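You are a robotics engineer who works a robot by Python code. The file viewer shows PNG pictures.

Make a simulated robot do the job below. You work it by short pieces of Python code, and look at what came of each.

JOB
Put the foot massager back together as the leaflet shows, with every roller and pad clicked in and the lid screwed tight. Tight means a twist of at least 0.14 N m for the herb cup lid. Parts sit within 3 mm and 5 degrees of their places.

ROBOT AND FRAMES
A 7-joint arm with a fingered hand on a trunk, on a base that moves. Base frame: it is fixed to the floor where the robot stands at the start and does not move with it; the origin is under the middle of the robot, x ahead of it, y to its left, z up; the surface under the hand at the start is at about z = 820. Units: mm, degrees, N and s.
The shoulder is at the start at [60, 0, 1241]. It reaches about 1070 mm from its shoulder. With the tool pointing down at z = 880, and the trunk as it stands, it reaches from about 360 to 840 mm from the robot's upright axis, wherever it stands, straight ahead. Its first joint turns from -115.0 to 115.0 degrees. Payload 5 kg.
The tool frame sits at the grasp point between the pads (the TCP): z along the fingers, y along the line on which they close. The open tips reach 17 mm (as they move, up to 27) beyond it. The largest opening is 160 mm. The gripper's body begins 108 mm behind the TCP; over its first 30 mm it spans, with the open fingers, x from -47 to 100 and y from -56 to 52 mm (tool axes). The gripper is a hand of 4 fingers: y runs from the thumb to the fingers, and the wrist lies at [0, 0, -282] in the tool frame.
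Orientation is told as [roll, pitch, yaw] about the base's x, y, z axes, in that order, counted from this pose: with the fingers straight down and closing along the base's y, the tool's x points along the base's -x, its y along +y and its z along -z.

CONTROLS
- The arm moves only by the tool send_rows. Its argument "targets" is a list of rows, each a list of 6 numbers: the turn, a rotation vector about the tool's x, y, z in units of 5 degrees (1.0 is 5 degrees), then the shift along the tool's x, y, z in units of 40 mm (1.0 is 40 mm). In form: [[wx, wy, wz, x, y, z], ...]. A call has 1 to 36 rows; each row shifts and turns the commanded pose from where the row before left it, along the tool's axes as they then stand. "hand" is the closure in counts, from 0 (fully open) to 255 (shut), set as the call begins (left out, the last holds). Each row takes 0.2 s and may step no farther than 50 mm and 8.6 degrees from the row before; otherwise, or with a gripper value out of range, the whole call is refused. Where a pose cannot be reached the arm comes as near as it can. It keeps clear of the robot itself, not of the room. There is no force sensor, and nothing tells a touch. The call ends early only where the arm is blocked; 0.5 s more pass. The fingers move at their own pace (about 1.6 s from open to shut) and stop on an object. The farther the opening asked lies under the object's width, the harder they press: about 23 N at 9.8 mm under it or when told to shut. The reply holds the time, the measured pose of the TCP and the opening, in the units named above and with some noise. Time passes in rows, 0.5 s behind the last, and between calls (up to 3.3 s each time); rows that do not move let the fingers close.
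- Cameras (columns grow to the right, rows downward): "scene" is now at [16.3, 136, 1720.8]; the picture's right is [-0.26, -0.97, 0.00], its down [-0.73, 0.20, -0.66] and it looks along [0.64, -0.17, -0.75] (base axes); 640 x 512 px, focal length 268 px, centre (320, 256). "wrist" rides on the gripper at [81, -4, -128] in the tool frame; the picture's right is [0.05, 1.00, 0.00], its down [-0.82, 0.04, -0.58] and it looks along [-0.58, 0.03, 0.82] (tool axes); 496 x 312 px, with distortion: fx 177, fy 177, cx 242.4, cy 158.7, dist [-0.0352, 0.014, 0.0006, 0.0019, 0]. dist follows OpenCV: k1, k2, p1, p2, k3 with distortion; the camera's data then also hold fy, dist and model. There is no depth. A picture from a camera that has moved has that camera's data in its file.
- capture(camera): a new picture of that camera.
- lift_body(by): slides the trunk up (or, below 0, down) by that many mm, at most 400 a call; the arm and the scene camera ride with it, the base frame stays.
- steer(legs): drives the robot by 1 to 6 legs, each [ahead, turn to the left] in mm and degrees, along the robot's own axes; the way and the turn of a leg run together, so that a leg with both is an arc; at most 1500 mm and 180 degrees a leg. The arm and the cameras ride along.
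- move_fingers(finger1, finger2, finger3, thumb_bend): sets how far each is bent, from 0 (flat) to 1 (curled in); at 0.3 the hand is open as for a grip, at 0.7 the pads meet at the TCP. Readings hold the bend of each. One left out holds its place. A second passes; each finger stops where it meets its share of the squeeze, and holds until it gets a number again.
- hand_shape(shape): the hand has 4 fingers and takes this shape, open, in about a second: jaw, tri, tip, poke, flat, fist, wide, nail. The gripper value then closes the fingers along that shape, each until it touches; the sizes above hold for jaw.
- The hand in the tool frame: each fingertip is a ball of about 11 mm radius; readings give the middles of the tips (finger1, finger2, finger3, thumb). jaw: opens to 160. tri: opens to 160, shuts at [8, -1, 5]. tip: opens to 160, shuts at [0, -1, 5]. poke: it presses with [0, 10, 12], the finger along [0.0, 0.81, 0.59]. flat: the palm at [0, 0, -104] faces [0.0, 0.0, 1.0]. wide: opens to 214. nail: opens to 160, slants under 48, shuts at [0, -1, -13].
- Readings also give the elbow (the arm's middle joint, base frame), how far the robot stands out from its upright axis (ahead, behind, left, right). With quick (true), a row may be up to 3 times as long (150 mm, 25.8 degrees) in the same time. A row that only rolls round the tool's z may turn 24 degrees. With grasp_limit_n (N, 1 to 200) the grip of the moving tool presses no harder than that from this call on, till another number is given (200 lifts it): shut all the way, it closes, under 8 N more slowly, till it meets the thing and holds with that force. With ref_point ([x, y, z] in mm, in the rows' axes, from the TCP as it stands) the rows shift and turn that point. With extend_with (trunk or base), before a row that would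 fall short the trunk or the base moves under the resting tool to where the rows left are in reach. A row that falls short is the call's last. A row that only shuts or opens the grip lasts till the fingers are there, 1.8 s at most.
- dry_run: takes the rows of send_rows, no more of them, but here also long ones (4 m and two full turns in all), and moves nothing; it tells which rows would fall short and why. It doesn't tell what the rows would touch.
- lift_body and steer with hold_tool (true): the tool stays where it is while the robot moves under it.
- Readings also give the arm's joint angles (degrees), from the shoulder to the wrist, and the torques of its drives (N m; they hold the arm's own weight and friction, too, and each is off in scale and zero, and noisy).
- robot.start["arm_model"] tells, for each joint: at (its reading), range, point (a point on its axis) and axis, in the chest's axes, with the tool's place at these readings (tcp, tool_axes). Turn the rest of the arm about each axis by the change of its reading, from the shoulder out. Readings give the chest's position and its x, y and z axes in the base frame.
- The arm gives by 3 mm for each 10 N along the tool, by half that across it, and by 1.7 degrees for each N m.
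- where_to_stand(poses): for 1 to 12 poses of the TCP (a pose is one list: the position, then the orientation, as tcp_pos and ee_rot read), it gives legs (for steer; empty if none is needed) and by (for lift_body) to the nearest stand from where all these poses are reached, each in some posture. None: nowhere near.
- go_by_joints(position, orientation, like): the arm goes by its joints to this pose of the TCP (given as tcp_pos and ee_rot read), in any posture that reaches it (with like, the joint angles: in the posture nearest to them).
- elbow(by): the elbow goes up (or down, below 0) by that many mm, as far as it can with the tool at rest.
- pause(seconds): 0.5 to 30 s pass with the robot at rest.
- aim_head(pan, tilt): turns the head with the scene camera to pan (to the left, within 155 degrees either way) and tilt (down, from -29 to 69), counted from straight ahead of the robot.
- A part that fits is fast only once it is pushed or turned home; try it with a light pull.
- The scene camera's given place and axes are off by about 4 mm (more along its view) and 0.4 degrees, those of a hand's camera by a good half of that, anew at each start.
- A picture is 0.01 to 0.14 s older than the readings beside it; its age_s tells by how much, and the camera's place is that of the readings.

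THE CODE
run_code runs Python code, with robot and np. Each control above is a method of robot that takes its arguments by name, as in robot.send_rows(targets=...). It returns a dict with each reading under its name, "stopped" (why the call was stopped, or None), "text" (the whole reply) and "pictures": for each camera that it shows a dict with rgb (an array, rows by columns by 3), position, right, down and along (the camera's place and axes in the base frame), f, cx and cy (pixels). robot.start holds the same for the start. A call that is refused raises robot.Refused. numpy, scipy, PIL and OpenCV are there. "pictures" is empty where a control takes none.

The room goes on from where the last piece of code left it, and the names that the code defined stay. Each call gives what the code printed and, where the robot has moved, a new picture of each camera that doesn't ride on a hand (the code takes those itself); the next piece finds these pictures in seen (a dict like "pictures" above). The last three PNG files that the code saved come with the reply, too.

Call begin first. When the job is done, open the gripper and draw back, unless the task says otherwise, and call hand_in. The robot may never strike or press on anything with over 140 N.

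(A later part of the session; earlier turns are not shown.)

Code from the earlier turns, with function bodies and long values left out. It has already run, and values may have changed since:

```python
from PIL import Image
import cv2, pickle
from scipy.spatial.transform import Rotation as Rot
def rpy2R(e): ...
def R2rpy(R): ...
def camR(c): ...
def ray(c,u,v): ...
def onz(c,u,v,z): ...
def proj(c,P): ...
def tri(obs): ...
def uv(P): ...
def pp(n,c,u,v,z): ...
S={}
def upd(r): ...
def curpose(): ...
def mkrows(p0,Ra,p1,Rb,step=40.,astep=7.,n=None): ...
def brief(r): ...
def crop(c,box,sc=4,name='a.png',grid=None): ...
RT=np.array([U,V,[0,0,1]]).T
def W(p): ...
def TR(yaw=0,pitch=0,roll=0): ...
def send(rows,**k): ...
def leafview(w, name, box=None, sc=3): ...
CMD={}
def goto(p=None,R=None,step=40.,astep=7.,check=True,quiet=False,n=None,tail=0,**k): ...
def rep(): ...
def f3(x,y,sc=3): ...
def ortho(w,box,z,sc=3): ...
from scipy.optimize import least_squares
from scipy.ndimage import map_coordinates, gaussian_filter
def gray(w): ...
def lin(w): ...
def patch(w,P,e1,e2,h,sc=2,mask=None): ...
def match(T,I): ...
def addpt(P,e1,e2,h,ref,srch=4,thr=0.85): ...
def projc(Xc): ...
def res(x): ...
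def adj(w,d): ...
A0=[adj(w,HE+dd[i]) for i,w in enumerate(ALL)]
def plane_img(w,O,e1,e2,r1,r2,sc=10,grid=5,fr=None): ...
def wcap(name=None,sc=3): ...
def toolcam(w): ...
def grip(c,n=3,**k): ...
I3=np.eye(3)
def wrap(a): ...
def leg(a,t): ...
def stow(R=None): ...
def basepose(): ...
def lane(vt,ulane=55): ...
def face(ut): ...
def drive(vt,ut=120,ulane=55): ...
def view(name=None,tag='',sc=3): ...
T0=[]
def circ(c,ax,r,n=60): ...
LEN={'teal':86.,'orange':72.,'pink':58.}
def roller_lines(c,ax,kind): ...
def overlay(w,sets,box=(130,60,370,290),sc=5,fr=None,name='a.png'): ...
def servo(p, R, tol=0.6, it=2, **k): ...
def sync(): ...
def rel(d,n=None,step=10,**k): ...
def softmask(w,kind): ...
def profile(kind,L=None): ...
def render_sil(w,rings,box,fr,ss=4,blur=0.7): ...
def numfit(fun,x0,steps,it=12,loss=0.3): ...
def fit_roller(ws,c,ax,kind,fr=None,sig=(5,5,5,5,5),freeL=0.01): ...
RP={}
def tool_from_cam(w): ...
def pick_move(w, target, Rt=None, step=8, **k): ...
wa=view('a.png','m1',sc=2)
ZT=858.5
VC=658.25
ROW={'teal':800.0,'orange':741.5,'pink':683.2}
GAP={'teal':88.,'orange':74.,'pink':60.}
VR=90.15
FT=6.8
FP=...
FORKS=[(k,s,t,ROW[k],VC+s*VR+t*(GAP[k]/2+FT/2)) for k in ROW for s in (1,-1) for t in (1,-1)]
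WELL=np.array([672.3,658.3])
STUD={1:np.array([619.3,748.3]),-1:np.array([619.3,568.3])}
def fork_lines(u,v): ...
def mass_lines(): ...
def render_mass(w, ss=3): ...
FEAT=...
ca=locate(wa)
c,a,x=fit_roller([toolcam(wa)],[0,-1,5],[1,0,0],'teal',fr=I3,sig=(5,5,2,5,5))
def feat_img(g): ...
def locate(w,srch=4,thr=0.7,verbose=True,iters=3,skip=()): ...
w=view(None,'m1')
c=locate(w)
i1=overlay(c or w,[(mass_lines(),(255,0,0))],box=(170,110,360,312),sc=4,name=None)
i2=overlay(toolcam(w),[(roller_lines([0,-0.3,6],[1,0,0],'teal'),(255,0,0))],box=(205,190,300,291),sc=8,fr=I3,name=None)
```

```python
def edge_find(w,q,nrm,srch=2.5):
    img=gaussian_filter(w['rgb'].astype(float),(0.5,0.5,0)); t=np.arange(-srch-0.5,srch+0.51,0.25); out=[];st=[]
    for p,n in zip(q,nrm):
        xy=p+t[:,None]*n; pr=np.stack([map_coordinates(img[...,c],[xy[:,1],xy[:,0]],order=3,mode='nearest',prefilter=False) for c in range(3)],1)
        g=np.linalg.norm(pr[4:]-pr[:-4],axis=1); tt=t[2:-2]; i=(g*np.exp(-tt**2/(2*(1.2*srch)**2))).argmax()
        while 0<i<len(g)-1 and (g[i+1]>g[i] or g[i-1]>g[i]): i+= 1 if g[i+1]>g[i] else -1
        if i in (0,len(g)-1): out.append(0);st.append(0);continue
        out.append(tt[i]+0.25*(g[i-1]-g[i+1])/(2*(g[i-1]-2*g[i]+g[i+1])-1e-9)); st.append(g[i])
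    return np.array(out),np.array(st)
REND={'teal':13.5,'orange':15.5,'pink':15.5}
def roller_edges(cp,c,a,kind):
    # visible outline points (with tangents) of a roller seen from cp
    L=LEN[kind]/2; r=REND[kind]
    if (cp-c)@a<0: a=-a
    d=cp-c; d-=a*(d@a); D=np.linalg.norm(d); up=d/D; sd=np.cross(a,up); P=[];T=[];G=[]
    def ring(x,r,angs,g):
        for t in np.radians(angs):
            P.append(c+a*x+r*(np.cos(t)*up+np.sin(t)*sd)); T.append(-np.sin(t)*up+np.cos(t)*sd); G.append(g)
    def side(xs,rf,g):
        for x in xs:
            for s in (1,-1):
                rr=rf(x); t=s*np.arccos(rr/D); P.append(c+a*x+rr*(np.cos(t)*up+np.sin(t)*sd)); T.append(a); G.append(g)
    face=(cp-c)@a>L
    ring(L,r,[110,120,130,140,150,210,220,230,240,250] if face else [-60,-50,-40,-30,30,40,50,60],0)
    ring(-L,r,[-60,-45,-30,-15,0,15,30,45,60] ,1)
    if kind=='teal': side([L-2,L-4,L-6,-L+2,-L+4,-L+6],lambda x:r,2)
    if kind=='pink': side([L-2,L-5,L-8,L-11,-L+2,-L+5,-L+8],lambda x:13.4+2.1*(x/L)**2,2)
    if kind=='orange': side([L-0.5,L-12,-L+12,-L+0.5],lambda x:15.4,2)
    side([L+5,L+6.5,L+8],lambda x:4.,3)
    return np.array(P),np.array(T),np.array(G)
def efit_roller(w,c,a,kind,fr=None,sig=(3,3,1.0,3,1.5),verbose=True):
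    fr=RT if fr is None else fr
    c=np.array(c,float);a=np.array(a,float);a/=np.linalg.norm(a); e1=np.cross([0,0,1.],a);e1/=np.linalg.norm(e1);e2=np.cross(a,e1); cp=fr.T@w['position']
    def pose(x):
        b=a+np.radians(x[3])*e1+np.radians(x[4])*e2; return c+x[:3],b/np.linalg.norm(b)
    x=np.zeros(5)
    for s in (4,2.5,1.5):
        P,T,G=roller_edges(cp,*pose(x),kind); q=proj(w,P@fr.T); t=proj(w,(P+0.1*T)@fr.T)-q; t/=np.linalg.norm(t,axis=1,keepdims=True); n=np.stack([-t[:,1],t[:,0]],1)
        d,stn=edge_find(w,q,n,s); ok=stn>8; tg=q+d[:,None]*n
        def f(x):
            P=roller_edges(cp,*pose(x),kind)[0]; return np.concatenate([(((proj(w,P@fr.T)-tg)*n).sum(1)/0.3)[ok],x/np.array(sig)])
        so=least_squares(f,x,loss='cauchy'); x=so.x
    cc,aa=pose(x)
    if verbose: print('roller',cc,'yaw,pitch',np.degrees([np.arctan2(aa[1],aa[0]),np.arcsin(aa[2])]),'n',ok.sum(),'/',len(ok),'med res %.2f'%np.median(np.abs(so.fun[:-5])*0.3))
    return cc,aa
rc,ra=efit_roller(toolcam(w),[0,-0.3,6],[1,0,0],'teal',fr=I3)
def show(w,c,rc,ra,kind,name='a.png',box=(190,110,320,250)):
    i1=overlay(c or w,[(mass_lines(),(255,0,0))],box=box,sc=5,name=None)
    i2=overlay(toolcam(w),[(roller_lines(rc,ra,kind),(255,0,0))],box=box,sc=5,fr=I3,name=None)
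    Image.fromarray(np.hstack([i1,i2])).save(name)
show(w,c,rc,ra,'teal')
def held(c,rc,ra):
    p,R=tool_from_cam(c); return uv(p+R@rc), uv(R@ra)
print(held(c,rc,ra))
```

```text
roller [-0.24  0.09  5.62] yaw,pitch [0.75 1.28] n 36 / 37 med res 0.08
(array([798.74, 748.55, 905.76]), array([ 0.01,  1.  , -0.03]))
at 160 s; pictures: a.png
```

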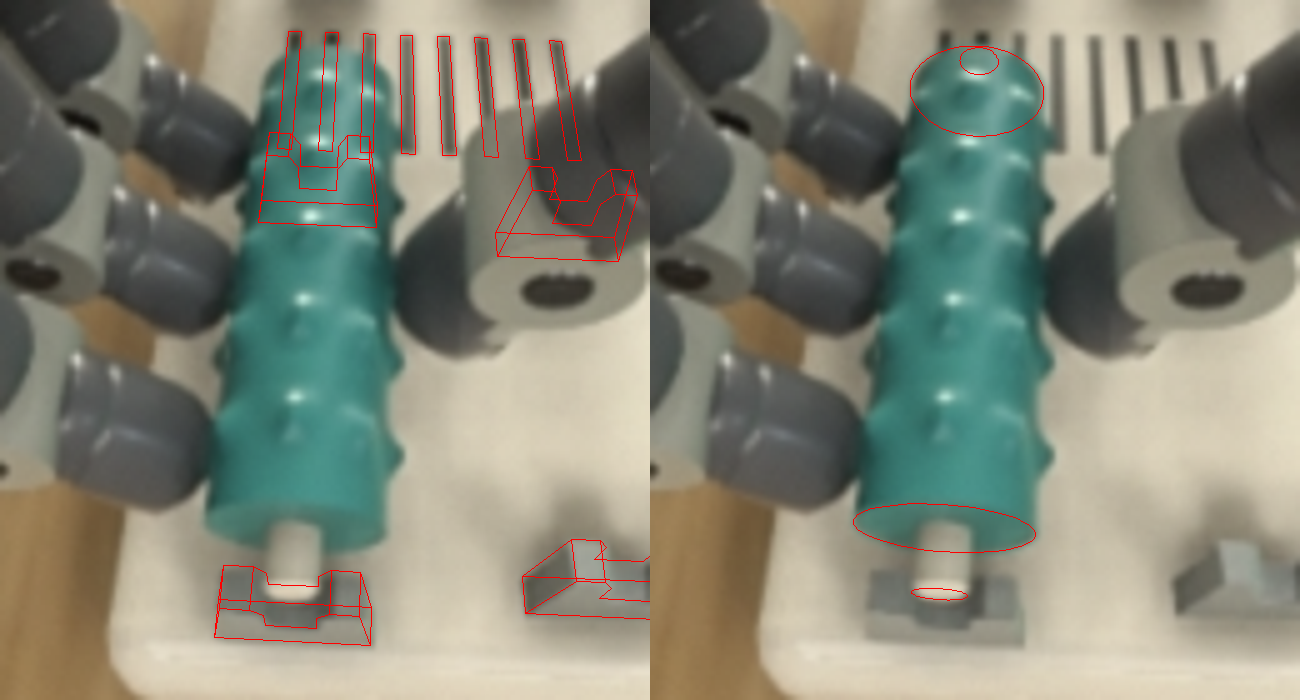

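```python
ST={}
def meas(kind,verbose=False):
    w=view(None,'m'); c=locate(w,verbose=verbose)
    rc,ra=efit_roller(toolcam(w),ST['rc'],ST['ra'],kind,fr=I3,verbose=verbose)
    hc,ha=held(c or w,rc,ra); 
    if ha[1]<0: ha=-ha
    ST.update(w=w,c=c,rc1=rc,ra1=ra,hc=hc,ha=ha)
    print('roller at',hc,'yaw %.2f pitch %.2f'%(np.degrees(-np.arctan2(ha[0],ha[1])),np.degrees(np.arcsin(ha[2]))),'in hand',rc,'tool',uv(tool_from_cam(c or w)[0]),'cmd',uv(CMD['p']),'fix',None if c is None else c['fix'][:3],'gap',S['finger_gap'],'tq',S['joint torques'][1:4:2])
    return hc,ha
def trim(target,gy=1.0,gp=0.7,step=4,gain=1.0):
    hc,ha=ST['hc'],ST['ha']; d=np.array(target)-hc; d[:2]*=gain
    rv=np.array([-gp*np.arcsin(ha[2]),0,gy*np.arctan2(ha[0],ha[1])])
    Rd=Rot.from_rotvec(RT@rv).as_matrix(); piv=CMD['R']@ST['rc1']
    goto(uv(CMD['p']+piv-Rd@piv)+d,Rd@CMD['R'],step=step,check=False,quiet=True)
ST['rc'],ST['ra']=rc,ra
meas('teal')
tg=np.array([800,748.4,0])
trim(tg+[0,0,902]); meas('teal')
trim(tg+[0,0,900.5],gp=0.3,gain=0.7); meas('teal')
rel([0,0,-8],step=2); meas('teal')
show(ST['w'],ST['c'],ST['rc1'],ST['ra1'],'teal')
```

```text
roller at [798.85 748.7  905.6 ] yaw -0.69 pitch -1.40 in hand [-0.2   0.08  5.57] tool [798.81 748.91 911.17] cmd [797.68 748.5  912.2 ] fix [0.48 0.73 0.12] gap 27.6 tq [-23.82, -8.72]
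roller at [800.51 747.75 902.49] yaw 0.15 pitch -0.59 in hand [-0.21  0.04  5.62] tool [800.5  747.88 908.12] cmd [798.83 748.1  908.6 ] fix [ 0.56 -0.37  0.23] gap 27.6 tq [-23.88, -8.61]
roller at [799.8  748.32 900.24] yaw -0.14 pitch -0.14 in hand [-0.15  0.03  5.62] tool [799.79 748.36 905.86] cmd [798.47 748.53 906.6 ] fix [-0.73  0.71  1.02] gap 27.6 tq [-23.37, -8.42]
roller at [799.69 748.89 891.99] yaw -0.18 pitch -0.47 in hand [-0.04  0.11  5.67] tool [799.61 748.81 897.66] cmd [798.47 748.53 898.6 ] fix [0.9  0.27 1.02] gap 27.6 tq [-23.7, -8.62]
at 165 s; pictures: scene, a.png
```

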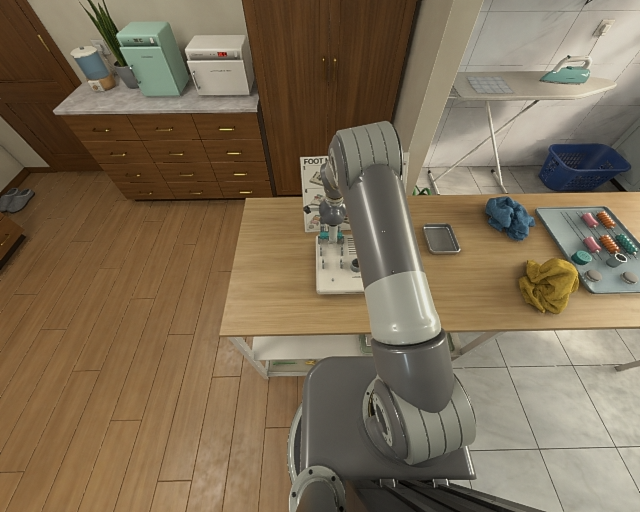

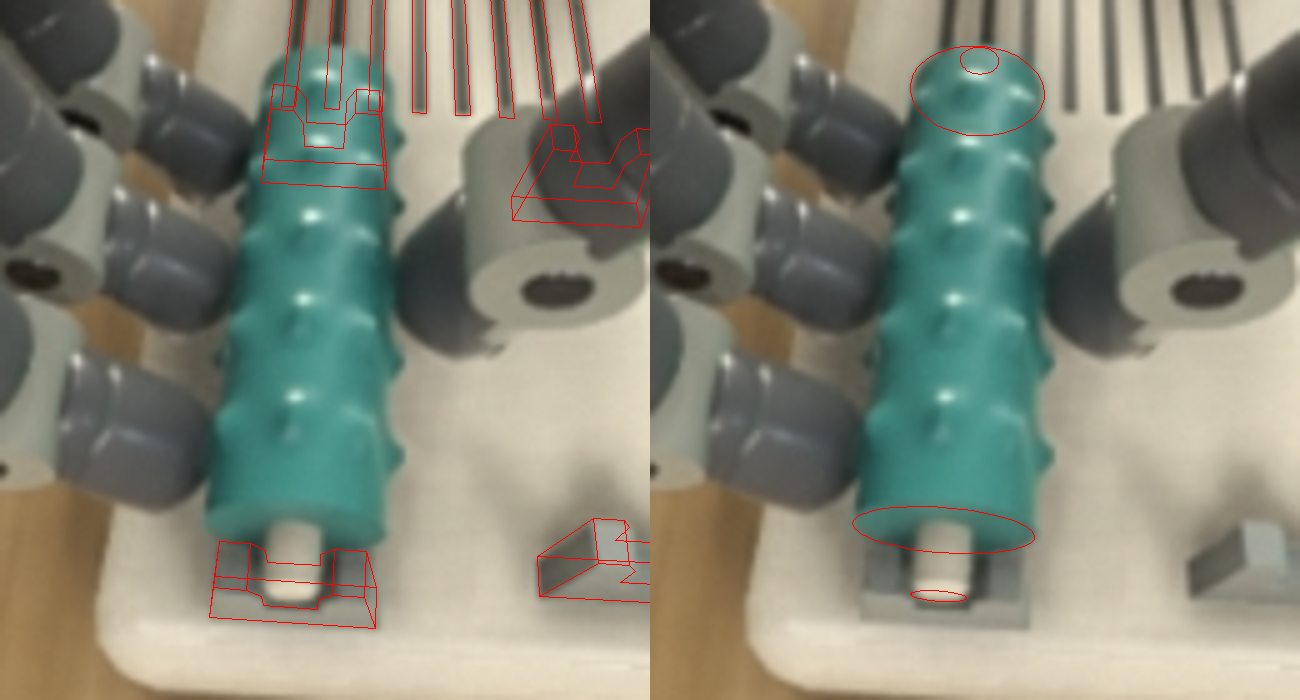

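```python
rel([0.3,-0.3,-5],step=2); meas('teal')
for i in range(4):
    rel([0,0,-3],step=1.5); meas('teal'); ST['rc'],ST['ra']=ST['rc1'],ST['ra1']
show(ST['w'],ST['c'],ST['rc1'],ST['ra1'],'teal')
```

```text
roller at [799.82 748.05 886.37] yaw -0.17 pitch -0.45 in hand [-1.03  0.07  6.43] tool [799.77 748.95 892.82] cmd [798.77 748.23 893.6 ] fix [1.4  0.19 0.79] gap 27.6 tq [-24.24, -8.68]
roller at [800.05 747.26 882.92] yaw -0.15 pitch -0.39 in hand [-2.07  0.06  7.34] tool [800.01 749.16 890.3 ] cmd [798.77 748.23 890.6 ] fix [-0.11  0.24 -0.45] gap 27.6 tq [-24.26, -8.22]
roller at [800.24 746.28 878.66] yaw -0.07 pitch -0.55 in hand [-2.98  0.16  8.08] tool [800.09 749.08 886.8 ] cmd [798.77 748.23 887.6 ] fix [0.5  0.57 0.09] gap 27.6 tq [-23.85, -8.3]
roller at [800.33 745.54 875.79] yaw -0.17 pitch 0.40 in hand [-3.69  0.13  8.29] tool [800.21 749.07 884.15] cmd [798.77 748.23 884.6 ] fix [0.44 0.94 0.25] gap 27.6 tq [-24.31, -8.83]
roller at [800.   744.47 873.06] yaw -0.47 pitch -0.53 in hand [-4.34  0.12  8.54] tool [799.89 748.65 881.68] cmd [798.77 748.23 881.6 ] fix [1.71 1.29 0.5 ] gap 27.6 tq [-22.83, -8.77]
at 171 s; pictures: scene, a.png
```

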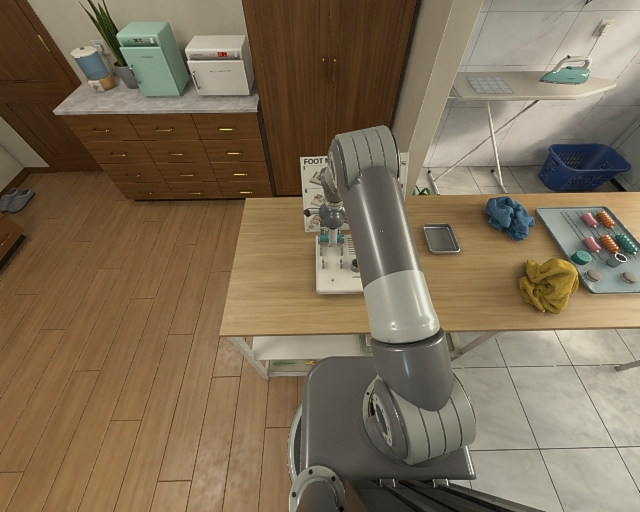

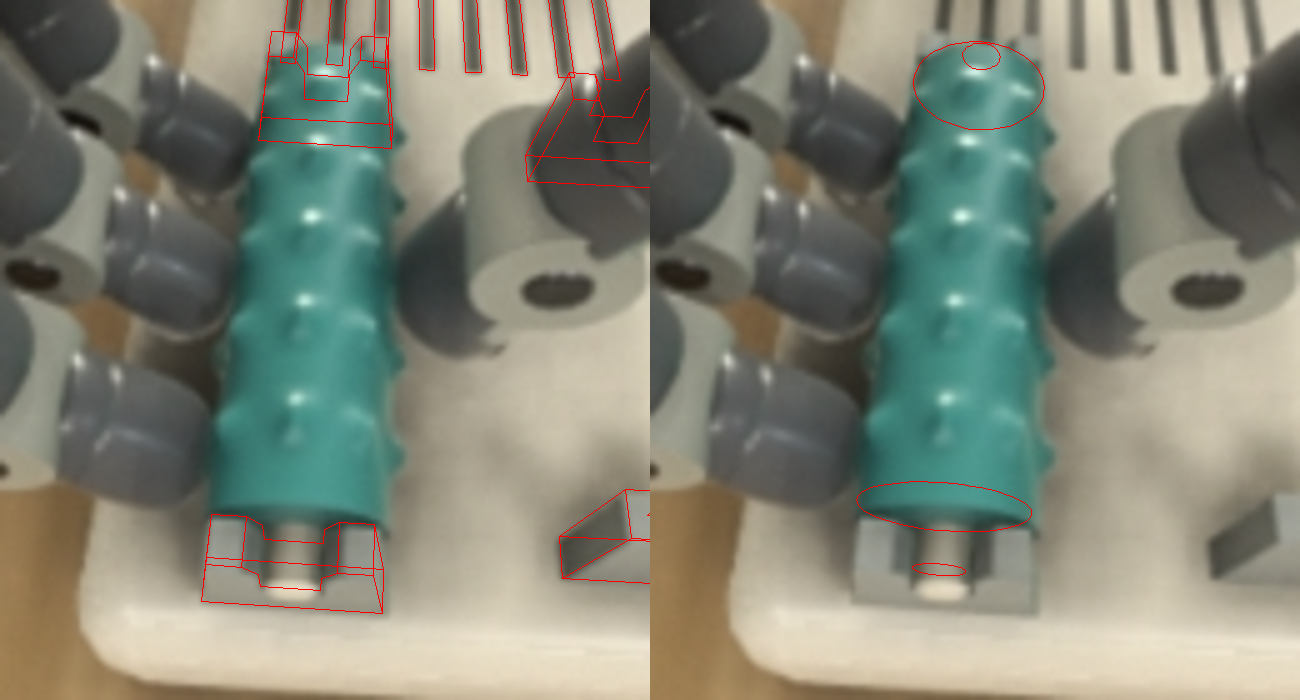

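```python
def tmeas():
    w=view(None,'m'); c=locate(w,verbose=False); ST.update(w=w,c=c)
    print('tool',uv(tool_from_cam(c or w)[0]),'read',uv(curpose()[0]),'cmd',uv(CMD['p']),'fix',None if c is None else c['fix'][:3],'gap',S['finger_gap'],'tq',S['joint torques'][1:6:2],'tips z',[t[2] for t in S['fingertips']])
    return w
def cropw(w,box=(200,110,310,245),sc=3): 
    im=Image.fromarray(w['rgb'][::-1,::-1]).crop(box); return np.array(im.resize((im.width*sc,im.height*sc),Image.BICUBIC))
ims=[cropw(ST['w'])]
grip(255,n=2,grasp_limit_n=23)
for i in range(3):
    rel([0,0,-2.5],step=1.5); ims.append(cropw(tmeas()))
Image.fromarray(np.hstack(ims)).save('a.png')
```

```text
tool [799.97 748.64 881.43] read [801.5  750.21 880.9 ] cmd [798.77 748.23 879.1 ] fix [ 0.18  0.71 -0.05] gap 27.0 tq [-21.44, -7.53, -0.18] tips z [5.2, 6.0, 6.1, 4.2]
tool [799.91 748.69 881.14] read [799.31 749.01 881.6 ] cmd [798.77 748.23 876.6 ] fix [ 0.25  0.69 -0.07] gap 27.2 tq [-19.67, -7.23, -0.41] tips z [5.2, 6.0, 6.1, 3.8]
tool [799.69 748.86 880.65] read [799.21 748.99 881.1 ] cmd [798.77 748.23 874.1 ] fix [-0.37 -0.14  0.25] gap 27.2 tq [-18.15, -6.41, -0.51] tips z [5.2, 6.0, 6.1, 3.2]
at 175 s; pictures: scene, a.png
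```

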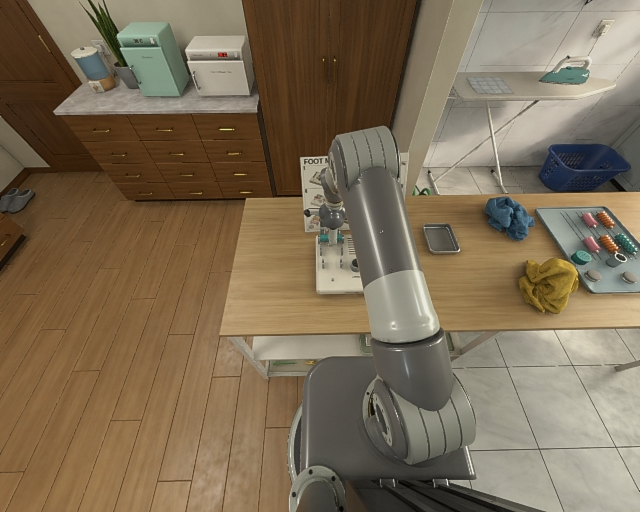

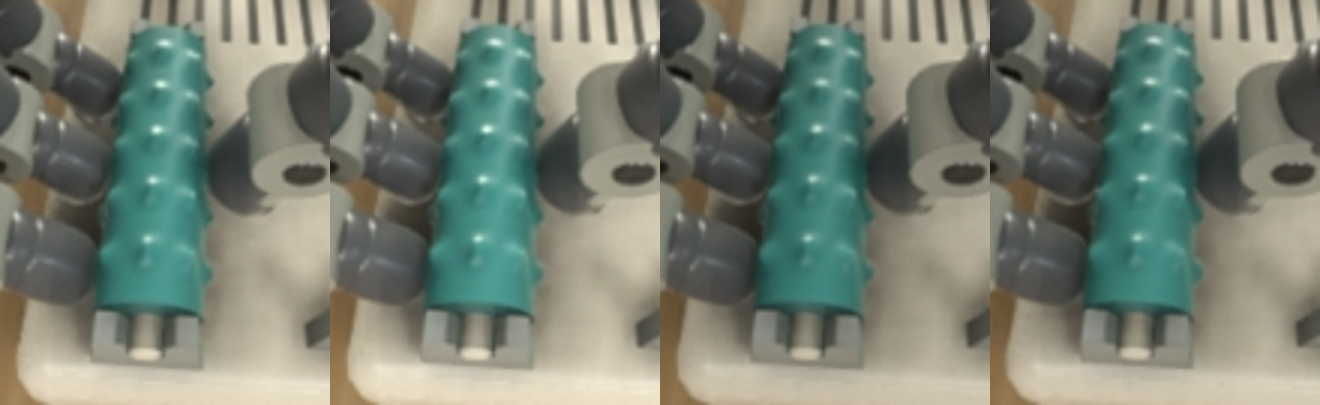

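```python
ims=[]
rel([0,0,8],step=2); ims.append(cropw(tmeas()))
for i in range(2):
    rel([0,0,2],step=1); ims.append(cropw(tmeas()))
Image.fromarray(np.hstack(ims)).save('a.png')
```

```text
tool [799.44 748.86 881.27] read [799.01 748.95 881.8 ] cmd [798.77 748.23 882.1 ] fix [-0.74  0.33  0.3 ] gap 27.3 tq [-23.84, -8.82, -0.05] tips z [5.2, 6.0, 6.1, 3.2]
tool [799.45 748.77 881.53] read [799.01 748.95 882.1 ] cmd [798.77 748.23 884.1 ] fix [-0.77  0.22  0.26] gap 26.8 tq [-26.32, -10.56, 0.09] tips z [5.2, 6.0, 6.1, 3.2]
tool [799.91 748.96 885.46] read [799.71 748.59 885.6 ] cmd [798.77 748.23 886.1 ] fix [0.5  1.65 0.44] gap 26.8 tq [-23.92, -8.69, 0.15] tips z [5.2, 6.0, 6.1, 4.3]
at 179 s; pictures: scene, a.png
```

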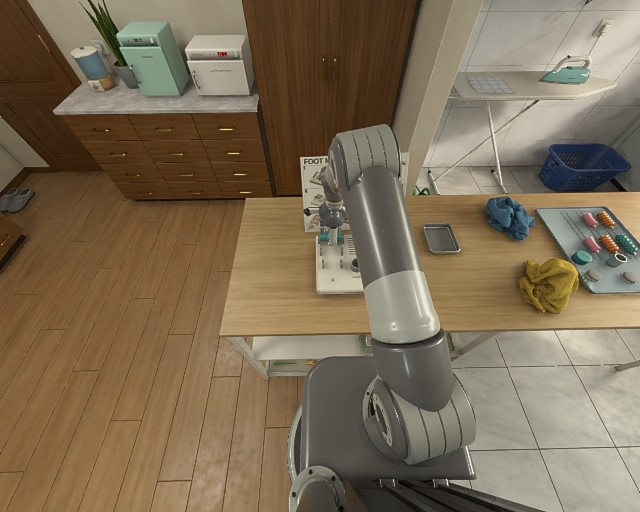

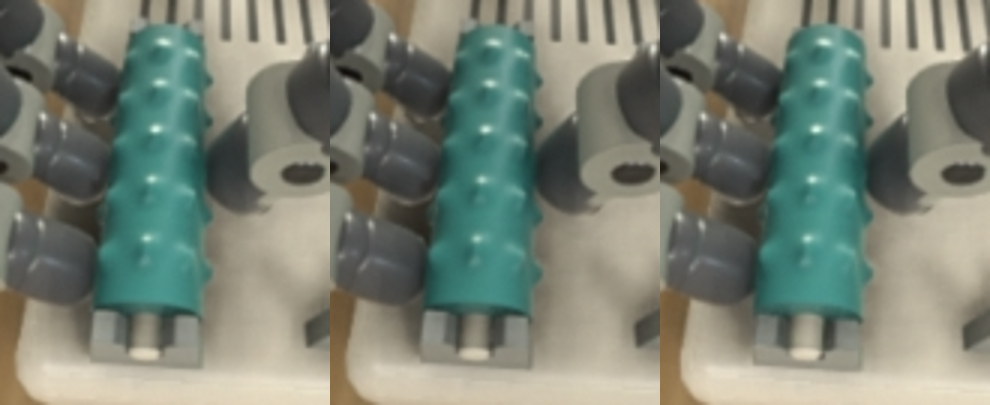

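```python
for i in range(9):
    rel([0,0,-1],step=1); tmeas()
rel([0,0,-3],step=1); tmeas()
rel([0,0,8],step=2); tmeas()
rel([0,0,1.5],step=1); tmeas()
rel([0,0,-2.5],step=1); tmeas()
```

```text
tool [799.81 748.96 884.37] read [799.23 747.97 884.5 ] cmd [798.77 748.23 885.1 ] fix [-0.05  0.08  0.16] gap 26.8 tq [-23.98, -8.29, 0.01] tips z [5.2, 6.0, 6.1, 4.3]
tool [800.03 749.14 883.75] read [799.5  748.13 883.9 ] cmd [798.77 748.23 884.1 ] fix [ 0.84  0.56 -0.25] gap 26.8 tq [-24.25, -8.53, 0.09] tips z [5.2, 6.0, 6.1, 4.3]
tool [800.18 749.12 882.11] read [799.31 749.93 883.5 ] cmd [798.77 748.23 883.1 ] fix [0.65 0.45 0.53] gap 27.1 tq [-24.33, -8.35, 0.04] tips z [5.2, 6.0, 6.1, 4.3]
tool [800.2  749.21 880.85] read [799.02 750.79 881.5 ] cmd [798.77 748.23 882.1 ] fix [-0.44  0.26  0.75] gap 27.1 tq [-24.11, -8.7, 0.04] tips z [5.2, 6.0, 6.1, 4.3]
tool [800.2  749.2  880.86] read [799.02 750.79 881.5 ] cmd [798.77 748.23 881.1 ] fix [-0.44  0.24  0.77] gap 27.1 tq [-24.2, -8.27, 0.03] tips z [5.2, 6.0, 6.1, 4.3]
tool [799.84 748.67 880.93] read [798.73 750.22 881.5 ] cmd [798.77 748.23 880.1 ] fix [-0.45  0.3   0.84] gap 27.3 tq [-22.8, -8.79, -0.13] tips z [5.2, 6.0, 6.1, 4.3]
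tool [799.89 748.71 880.95] read [798.73 750.22 881.4 ] cmd [798.77 748.23 879.1 ] fix [-0.43 -0.    0.04] gap 27.3 tq [-21.93, -7.73, -0.16] tips z [5.2, 6.0, 6.1, 4.3]
tool [799.9  748.59 880.8 ] read [798.73 750.22 881.3 ] cmd [798.77 748.23 878.1 ] fix [-0.48 -0.18  0.02] gap 27.3 tq [-21.41, -7.25, -0.15] tips z [5.2, 6.0, 6.1, 4.3]
tool [799.96 748.66 880.71] read [798.73 750.22 881.2 ] cmd [798.77 748.23 877.1 ] fix [-0.4  -0.07  0.11] gap 27.4 tq [-20.3, -7.24, -0.25] tips z [5.2, 6.0, 6.1, 4.3]
tool [800.28 749.2  880.59] read [800.14 749.4  881.1 ] cmd [798.77 748.23 874.1 ] fix [1.01 1.01 0.41] gap 27.6 tq [-18.31, -6.04, -0.51] tips z [5.7, 6.0, 6.1, 2.1]
tool [800.07 748.78 881.19] read [800.53 748.56 881.4 ] cmd [798.77 748.23 882.1 ] fix [-0.38 -0.12 -0.13] gap 27.5 tq [-24.91, -9.18, -0.03] tips z [5.7, 6.0, 6.1, 3.8]
tool [800.11 748.72 881.35] read [800.53 748.56 881.5 ] cmd [798.77 748.23 883.6 ] fix [-0.29 -0.22 -0.14] gap 27.4 tq [-26.39, -9.71, -0.05] tips z [5.7, 6.0, 6.1, 3.8]
tool [800.12 748.79 881.17] read [800.53 748.56 881.3 ] cmd [798.77 748.23 881.1 ] fix [-0.38 -0.12 -0.14] gap 27.4 tq [-24.63, -9.31, -0.15] tips z [5.7, 6.0, 6.1, 3.8]
at 191 s; pictures: scene
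```

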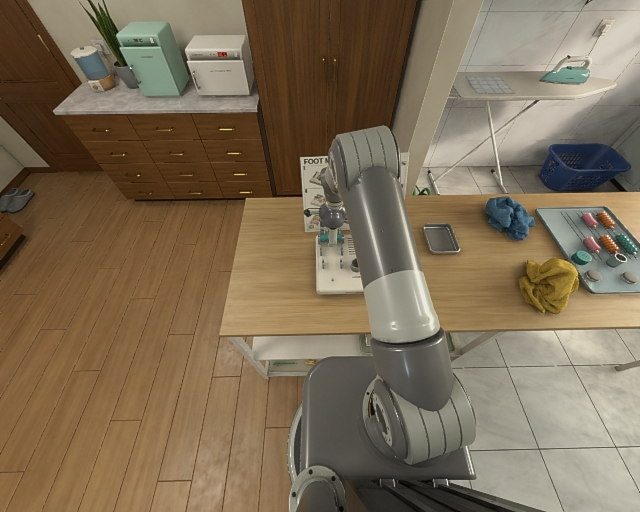

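```python
rel([0,0,-2],step=1)
grip(185,n=4); rel([0,0,40],step=8); goto([770,735,960],TR(-90,0),quiet=True,hand=60)
w=view(None,'m'); c=locate(w)
cc,aa=efit_roller(c,[800,748.4,876.5],[0,1,0],'teal')
overlay(c,[(roller_lines([800,748.4,876.5],[0,1,0],'teal'),(255,0,0))],box=(150,110,340,290),sc=4)
```

```text
locate [-0.05  1.57  0.23 -0.16 -0.05 -0.01] n 16 [1, 2, 3, 5, 6, 7, 10, 11, 12, 13, 14, 15, 16, 17, 19, 20] rms 0.15
Traceback (most recent call last):
  File "code38", line 5, in <module>
    cc,aa=efit_roller(c,[800,748.4,876.5],[0,1,0],'teal')
          ~~~~~~~~~~~^^^^^^^^^^^^^^^^^^^^^^^^^^^^^^^^^^^^
  File "code32", line 43, in efit_roller
    so=least_squares(f,x,loss='cauchy'); x=so.x
  File "code32", line 42, in f
    P=roller_edges(cp,*pose(x),kind)[0]; return np.concatenate([(((proj(w,P@fr.T)-tg)*n).sum(1)/0.3)[ok],x/np.array(sig)])
                                                                   ~~~~~~~~~~~~~~^~~
ValueError: operands could not be broadcast together with shapes (35,2) (37,2)
at 197 s; pictures: scene
```

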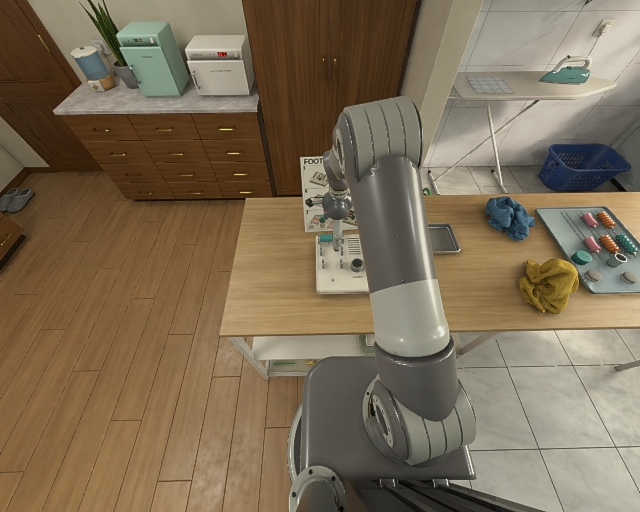

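```python
def roller_edges(cp,c,a,kind):
    L=LEN[kind]/2; r=REND[kind]
    if (cp-c)@a<0: a=-a
    d=cp-c; d-=a*(d@a); D=np.linalg.norm(d); up=d/D; sd=np.cross(a,up); P=[];T=[];G=[]
    def ring(x,r,angs,g):
        for t in np.radians(angs):
            P.append(c+a*x+r*(np.cos(t)*up+np.sin(t)*sd)); T.append(-np.sin(t)*up+np.cos(t)*sd); G.append(g)
    def side(xs,rf,g):
        for x in xs:
            for s in (1,-1):
                rr=rf(x); t=s*np.arccos(min(1,rr/D)); P.append(c+a*x+rr*(np.cos(t)*up+np.sin(t)*sd)); T.append(a); G.append(g)
    face=(cp-c)@a>L
    ring(L,r,[110,120,130,140,150,210,220,230,240,250] if face else [-70,-60,-50,-40,-30,30,40,50,60,70],0)
    ring(-L,r,[-60,-45,-30,-15,0,15,30,45,60] ,1)
    if kind=='teal': side([L-2,L-4,L-6,-L+2,-L+4,-L+6],lambda x:r,2)
    if kind=='pink': side([L-2,L-5,L-8,L-11,-L+2,-L+5,-L+8],lambda x:13.4+2.1*(x/L)**2,2)
    if kind=='orange': side([L-0.5,L-12,-L+12,-L+0.5],lambda x:15.4,2)
    side([L+5,L+6.5,L+8],lambda x:4.,3)
    return np.array(P),np.array(T),np.array(G)
i1=overlay(c,[(roller_lines([800,748.4,876.5],[0,1,0],'teal'),(255,0,0))],box=(170,130,300,270),sc=5,name=None)
goto([770,745,945],TR(0,-10),quiet=True)
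w=view(None,'m'); c=locate(w)
i2=overlay(c,[(roller_lines([800,748.4,876.5],[0,1,0],'teal'),(255,0,0))],box=(170,130,330,270),sc=5,name=None)
Image.fromarray(np.hstack([i1,i2])).save('a.png')
```

```text
locate [-1.11 -0.64  0.99 -0.09 -0.    0.17] n 8 [2, 6, 12, 13, 14, 15, 16, 17] rms 0.10
at 200 s; pictures: scene, a.png
```

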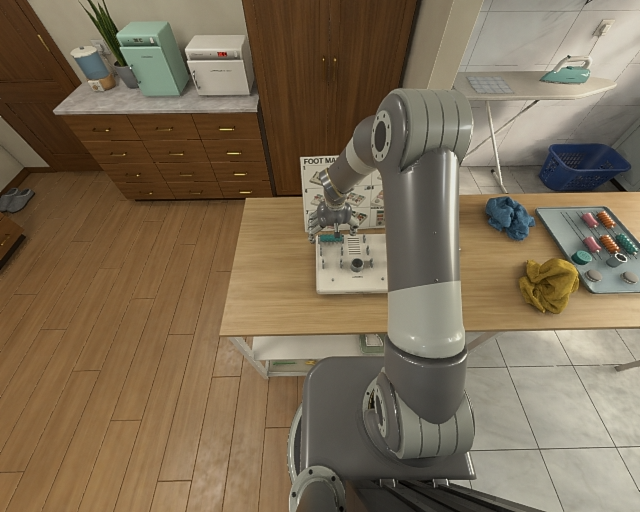

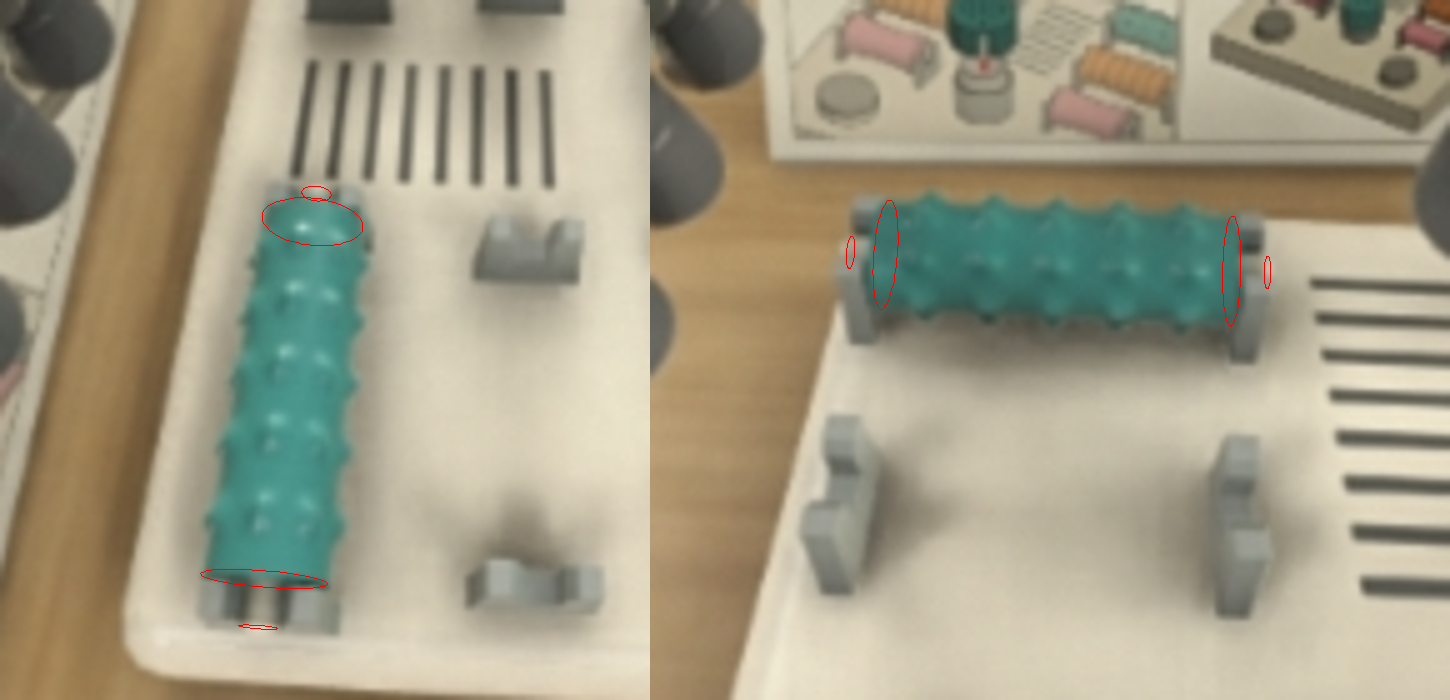

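```python
def to_tray(v=-380):
    stow(TR(-90,0)); drive(v,ut=130)
def to_mass(v=665):
    stow(TR(-90,0)); drive(v,ut=120)
def hover_roller(name,kind,yaw,c0=None,hand=185):
    c0=np.array(RP[name][0] if c0 is None else c0,float); c0[2]=838.3; R=TR(yaw,0)
    goto([c0[0],c0[1],950],R,quiet=True,hand=hand)
    goto(c0+[0,0,42]+uv(R@np.array([0,1.,0])),R,quiet=True,step=20)
    w=view(None,'g'); cc,aa=efit_roller(w,c0,[1,0,0],kind,sig=(3,3,.5,2,.3))
    ST.update(w=w,pc=cc,pa=aa,yaw=yaw,kind=kind); print('tool',uv(tool_from_cam(w)[0]),S['fingertips'])
    overlay(w,[(roller_lines(cc,aa,kind),(255,0,0))],box=(150,110,370,290),sc=3)
def grab_roller(dz=5.0,force=14,dx=0):
    w,cc,aa,kind=ST['w'],ST['pc'],ST['pa'],ST['kind']; R=TR(ST['yaw']+np.degrees(np.arctan2(aa[1],aa[0])),0)
    tg=cc+uv(R@np.array([-dx,1.,-dz])); p=uv(tool_from_cam(w)[0])
    pick_move(w,[tg[0],tg[1],p[2]-5],R); rel([0,0,tg[2]-(p[2]-5)],step=8)
    w=view(None,'g'); print('tool',uv(tool_from_cam(w)[0]),'want',tg)
    r=grip(255,n=5,grasp_limit_n=force); print(r['finger_gap'],r['fingertips'])
    rel([0,0,35],step=6); w=view(None,'g'); print(S['finger_gap'],S['fingertips'])
    ST['rc'],ST['ra']=efit_roller(toolcam(w),[dx,-0.5,dz],[1,0,0],kind,fr=I3)
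    overlay(toolcam(w),[(roller_lines(ST['rc'],ST['ra'],kind),(255,0,0))],box=(170,110,340,260),sc=4,fr=I3)
to_tray(-420)
hover_roller('tealB','teal',-180)
```

```text
lane end [  49.3 -414.3  -89.5]
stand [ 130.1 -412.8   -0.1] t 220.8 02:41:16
roller [ 774.29 -448.66  837.83] yaw,pitch [0.36 0.09] n 33 / 37 med res 0.11
tool [ 774.32 -450.9   879.97] [[29.9, 32.3, 5.7], [0.2, 33.1, 5.9], [-30.2, 32.1, 5.9], [0.5, -35.0, 4.4]]
at 226 s; pictures: scene, a.png
```

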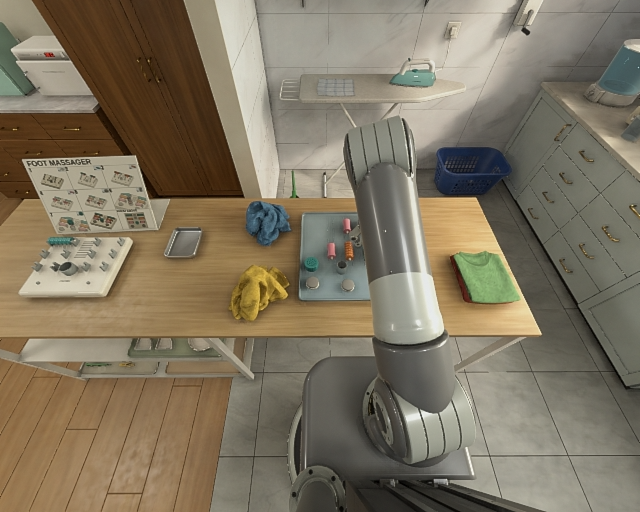

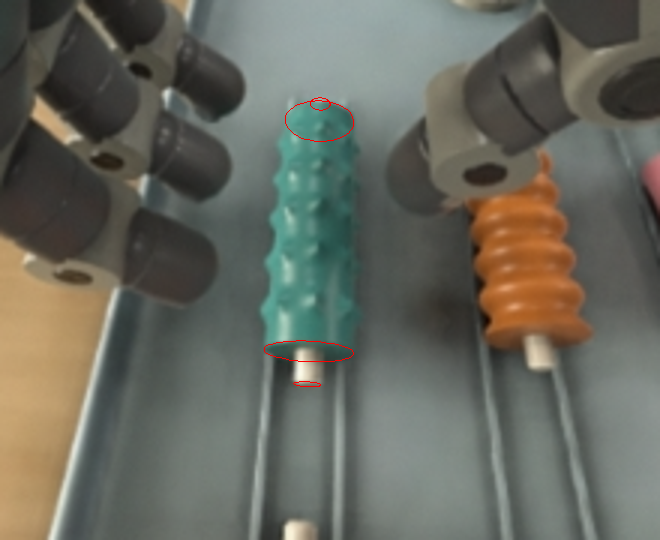

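```python
P,e=tri([(T0[1],*f3(958,350)),(T0[2],*f3(990,460)),(T0[3],*f3(578,360)),(T0[0],*f3(959,316))]);print(uv(P),np.round(e,1).tolist())
assert P[2]<839
grab_roller()
```

```text
[ 986.49 -506.69  832.97] [[-0.6, -0.2], [-0.7, -0.9], [0.4, -0.2], [0.7, 0.5]]
tool [ 772.57 -447.39  842.32] want [ 774.3  -449.66  842.83]
28.7 [[30.0, 25.1, 5.4], [-0.3, 24.6, 6.0], [-29.7, 25.7, 6.1], [-0.2, -25.3, 4.1]]
28.7 [[30.0, 25.1, 5.4], [-0.3, 24.6, 6.0], [-29.7, 25.7, 6.1], [-0.2, -25.3, 4.1]]
roller [0.   1.42 5.15] yaw,pitch [0.34 0.79] n 35 / 37 med res 0.10
at 233 s; pictures: scene, a.png
```

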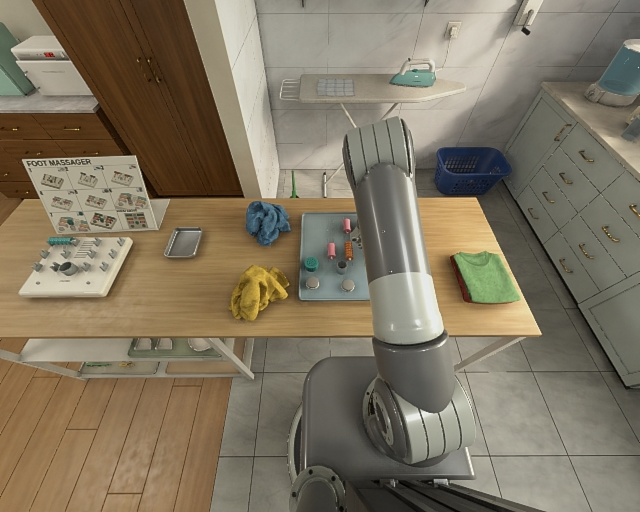

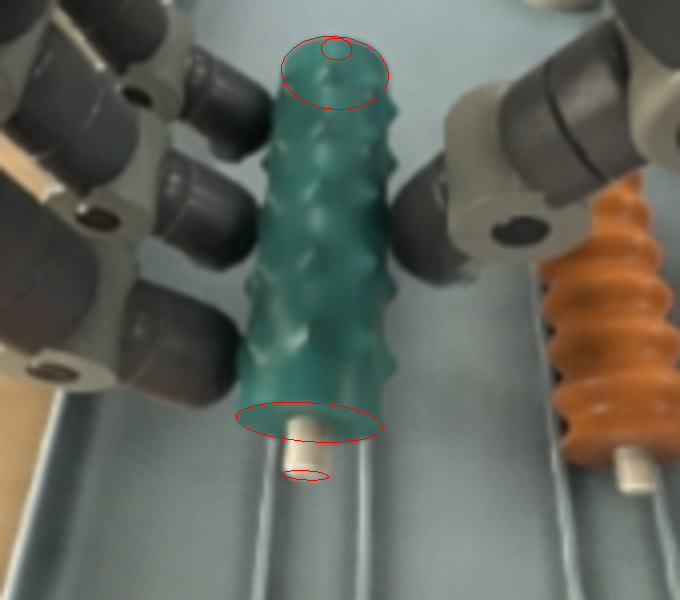

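```python
def approach(kind,side,roll=0,zh=903):
    tg=np.array([ROW[kind],VC+side*VR,0]); ST['tg']=tg; R=TR(-90,0,roll)
    goto([tg[0]-20,tg[1],990],TR(-90,0),quiet=True)
    goto(tg+[0,0,935]-uv(R@ST['rc']),R,quiet=True,step=25)
    meas(kind,True); ST['rc'],ST['ra']=ST['rc1'],ST['ra1']
    trim(tg+[0,0,zh+6],step=8); meas(kind)
    trim(tg+[0,0,zh+2],gp=0.4,gain=0.8); meas(kind)
    trim(tg+[0,0,zh-1],gp=0.2,gain=0.6); meas(kind,True)
    show(ST['w'],ST['c'],ST['rc1'],ST['ra1'],kind)
to_mass(640)
approach('teal',-1)
```

```text
lane end [ 54.6 636.6  90.2]
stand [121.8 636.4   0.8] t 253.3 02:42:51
locate [ 0.7  -1.57  1.05  0.   -0.01 -0.11] n 5 [13, 15, 17, 18, 20] rms 0.17
roller [0.13 1.28 4.91] yaw,pitch [0.38 1.14] n 35 / 37 med res 0.10
roller at [799.17 569.3  935.74] yaw -0.69 pitch -1.21 in hand [0.13 1.28 4.91] tool [797.89 569.19 940.65] cmd [798.58 568.1  940.15] fix [ 0.7  -1.57  1.05] gap 27.1 tq [-23.4, -8.92]
roller at [799.66 566.81 909.33] yaw 0.05 pitch -0.22 in hand [0.09 1.33 4.96] tool [798.33 566.63 914.29] cmd [799.41 566.81 913.41] fix [ 0.18 -1.15  0.17] gap 27.1 tq [-23.45, -8.33]
roller at [800.06 568.2  905.28] yaw 0.21 pitch -0.22 in hand [0.12 1.21 5.12] tool [798.86 567.99 910.39] cmd [799.68 567.83 909.08] fix [ 0.06 -1.24  0.18] gap 26.4 tq [-23.58, -8.71]
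locate [ 0.33 -2.01  0.16  0.02 -0.01  0.09] n 5 [13, 15, 17, 18, 20] rms 0.34
roller [0.11 1.19 5.09] yaw,pitch [0.17 1.21] n 37 / 37 med res 0.14
roller at [800.28 568.15 901.46] yaw 0.27 pitch -0.28 in hand [0.11 1.19 5.09] tool [799.11 567.95 906.55] cmd [799.64 567.77 905.8 ] fix [ 0.33 -2.01  0.16] gap 26.4 tq [-23.56, -8.42]
at 260 s; pictures: scene, a.png
```

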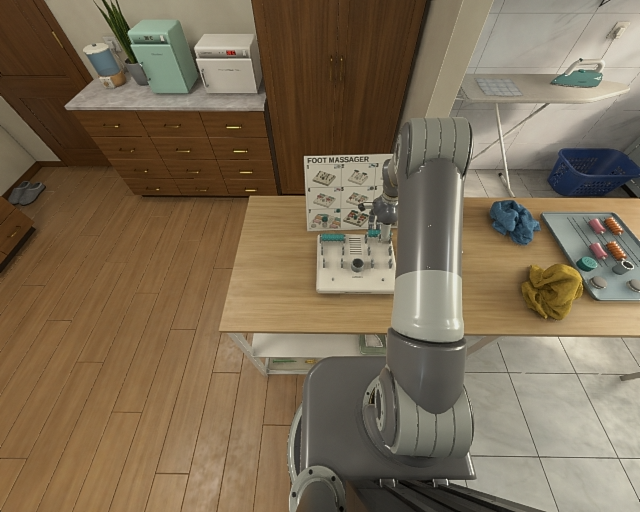

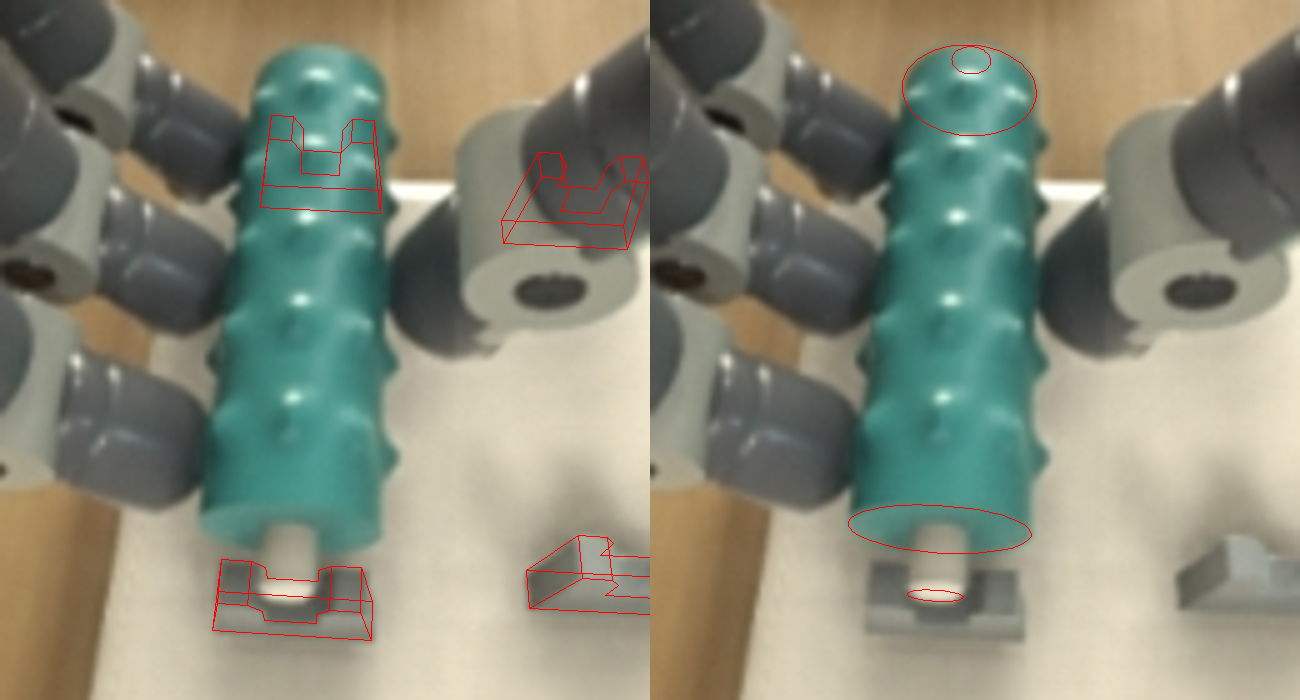

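```python
def lower_to_seat(ztop=None):
    z=ST['hc'][2]; ims=[]
    rel([0,0,893-z],step=2); ims.append(cropw(tmeas()))
    rel([0,0,-8],step=2); ims.append(cropw(tmeas()))
    rel([0,0,-6],step=2); ims.append(cropw(tmeas()))
    rel([0,0,-4],step=2); ims.append(cropw(tmeas()))
    Image.fromarray(np.hstack(ims)).save('a.png')
lower_to_seat()
```

```text
tool [798.86 568.41 898.46] read [799.39 569.34 897.9 ] cmd [799.64 567.77 897.34] fix [ 0.69 -1.25 -0.15] gap 26.4 tq [-23.88, -8.51, 0.06] tips z [6.0, 6.0, 6.2, 4.1]
tool [798.57 568.44 889.61] read [797.83 568.07 889.4 ] cmd [799.64 567.77 889.34] fix [-0.3   0.83  1.81] gap 26.4 tq [-23.82, -8.22, 0.1] tips z [6.0, 6.0, 6.2, 4.1]
tool [798.73 568.62 884.72] read [798.07 569.76 884.4 ] cmd [799.64 567.77 883.34] fix [ 1.37 -0.41  0.76] gap 26.4 tq [-23.75, -7.97, 0.11] tips z [6.0, 6.0, 6.2, 4.1]
tool [798.72 567.9  881.83] read [798.75 568.07 882.8 ] cmd [799.64 567.77 879.34] fix [ 0.76 -0.64  0.61] gap 26.4 tq [-22.89, -8.04, -0.01] tips z [6.0, 6.0, 6.2, 4.1]
at 266 s; pictures: scene, a.png
```

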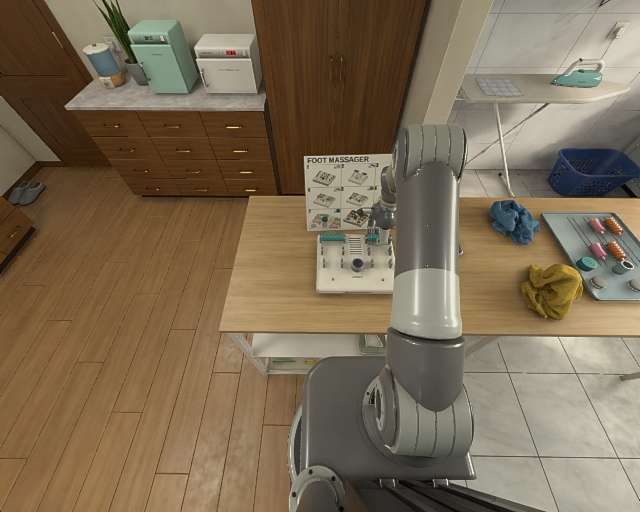

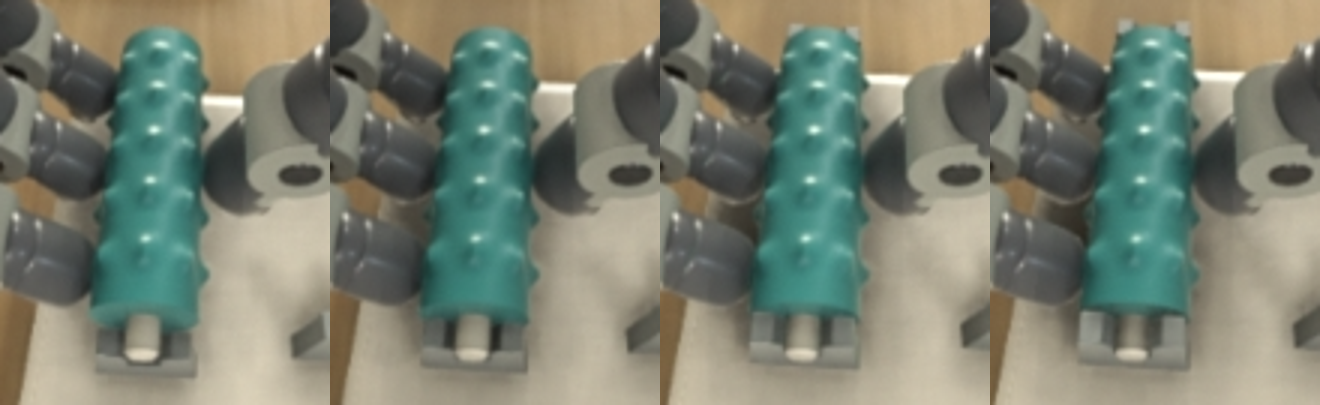

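```python
grip(255,n=2,grasp_limit_n=23)
print('before push')
rel([0,0,3.5],step=1); tmeas()
print('push')
rel([0,0,-6],step=1.5); tmeas()
rel([0,0,-3.5],step=1.5); tmeas()
print('after push')
rel([0,0,7.5],step=2); tmeas()
rel([0,0,1.7],step=1); tmeas()
rel([0,0,-3],step=1); w=tmeas()
Image.fromarray(cropw(w)).save('a.png')
```

```text
before push
tool [798.51 567.91 881.75] read [798.75 568.07 882.7 ] cmd [799.64 567.77 882.84] fix [ 0.81 -0.61  0.66] gap 26.4 tq [-25.58, -8.75, 0.33] tips z [6.0, 5.7, 5.8, 4.4]
push
tool [798.62 567.93 881.37] read [798.39 568.3  881.3 ] cmd [799.64 567.77 876.84] fix [-0.24 -0.18  0.21] gap 26.4 tq [-21.87, -7.39, -0.13] tips z [5.4, 5.7, 5.8, 4.4]
tool [798.85 567.98 880.92] read [798.39 568.3  880.9 ] cmd [799.64 567.77 873.34] fix [-0.28 -0.23  0.11] gap 26.5 tq [-19.16, -6.54, -0.3] tips z [4.7, 5.4, 5.8, 4.4]
after push
tool [798.7  567.98 881.79] read [798.29 568.28 881.5 ] cmd [799.64 567.77 880.84] fix [ 0.3   0.27 -0.67] gap 26.4 tq [-24.36, -9.11, 0.19] tips z [6.5, 5.8, 5.8, 4.4]
tool [798.71 567.93 881.8 ] read [798.29 568.28 881.7 ] cmd [799.64 567.77 882.54] fix [ 0.26  0.22 -0.8 ] gap 26.4 tq [-26.46, -10.28, 0.06] tips z [5.8, 5.8, 5.8, 4.4]
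tool [798.79 567.92 881.55] read [798.29 568.28 881.4 ] cmd [799.64 567.77 879.54] fix [ 0.32  0.16 -0.77] gap 26.4 tq [-22.84, -8.45, -0.05] tips z [5.7, 5.8, 5.8, 4.4]
at 275 s; pictures: scene, a.png
```

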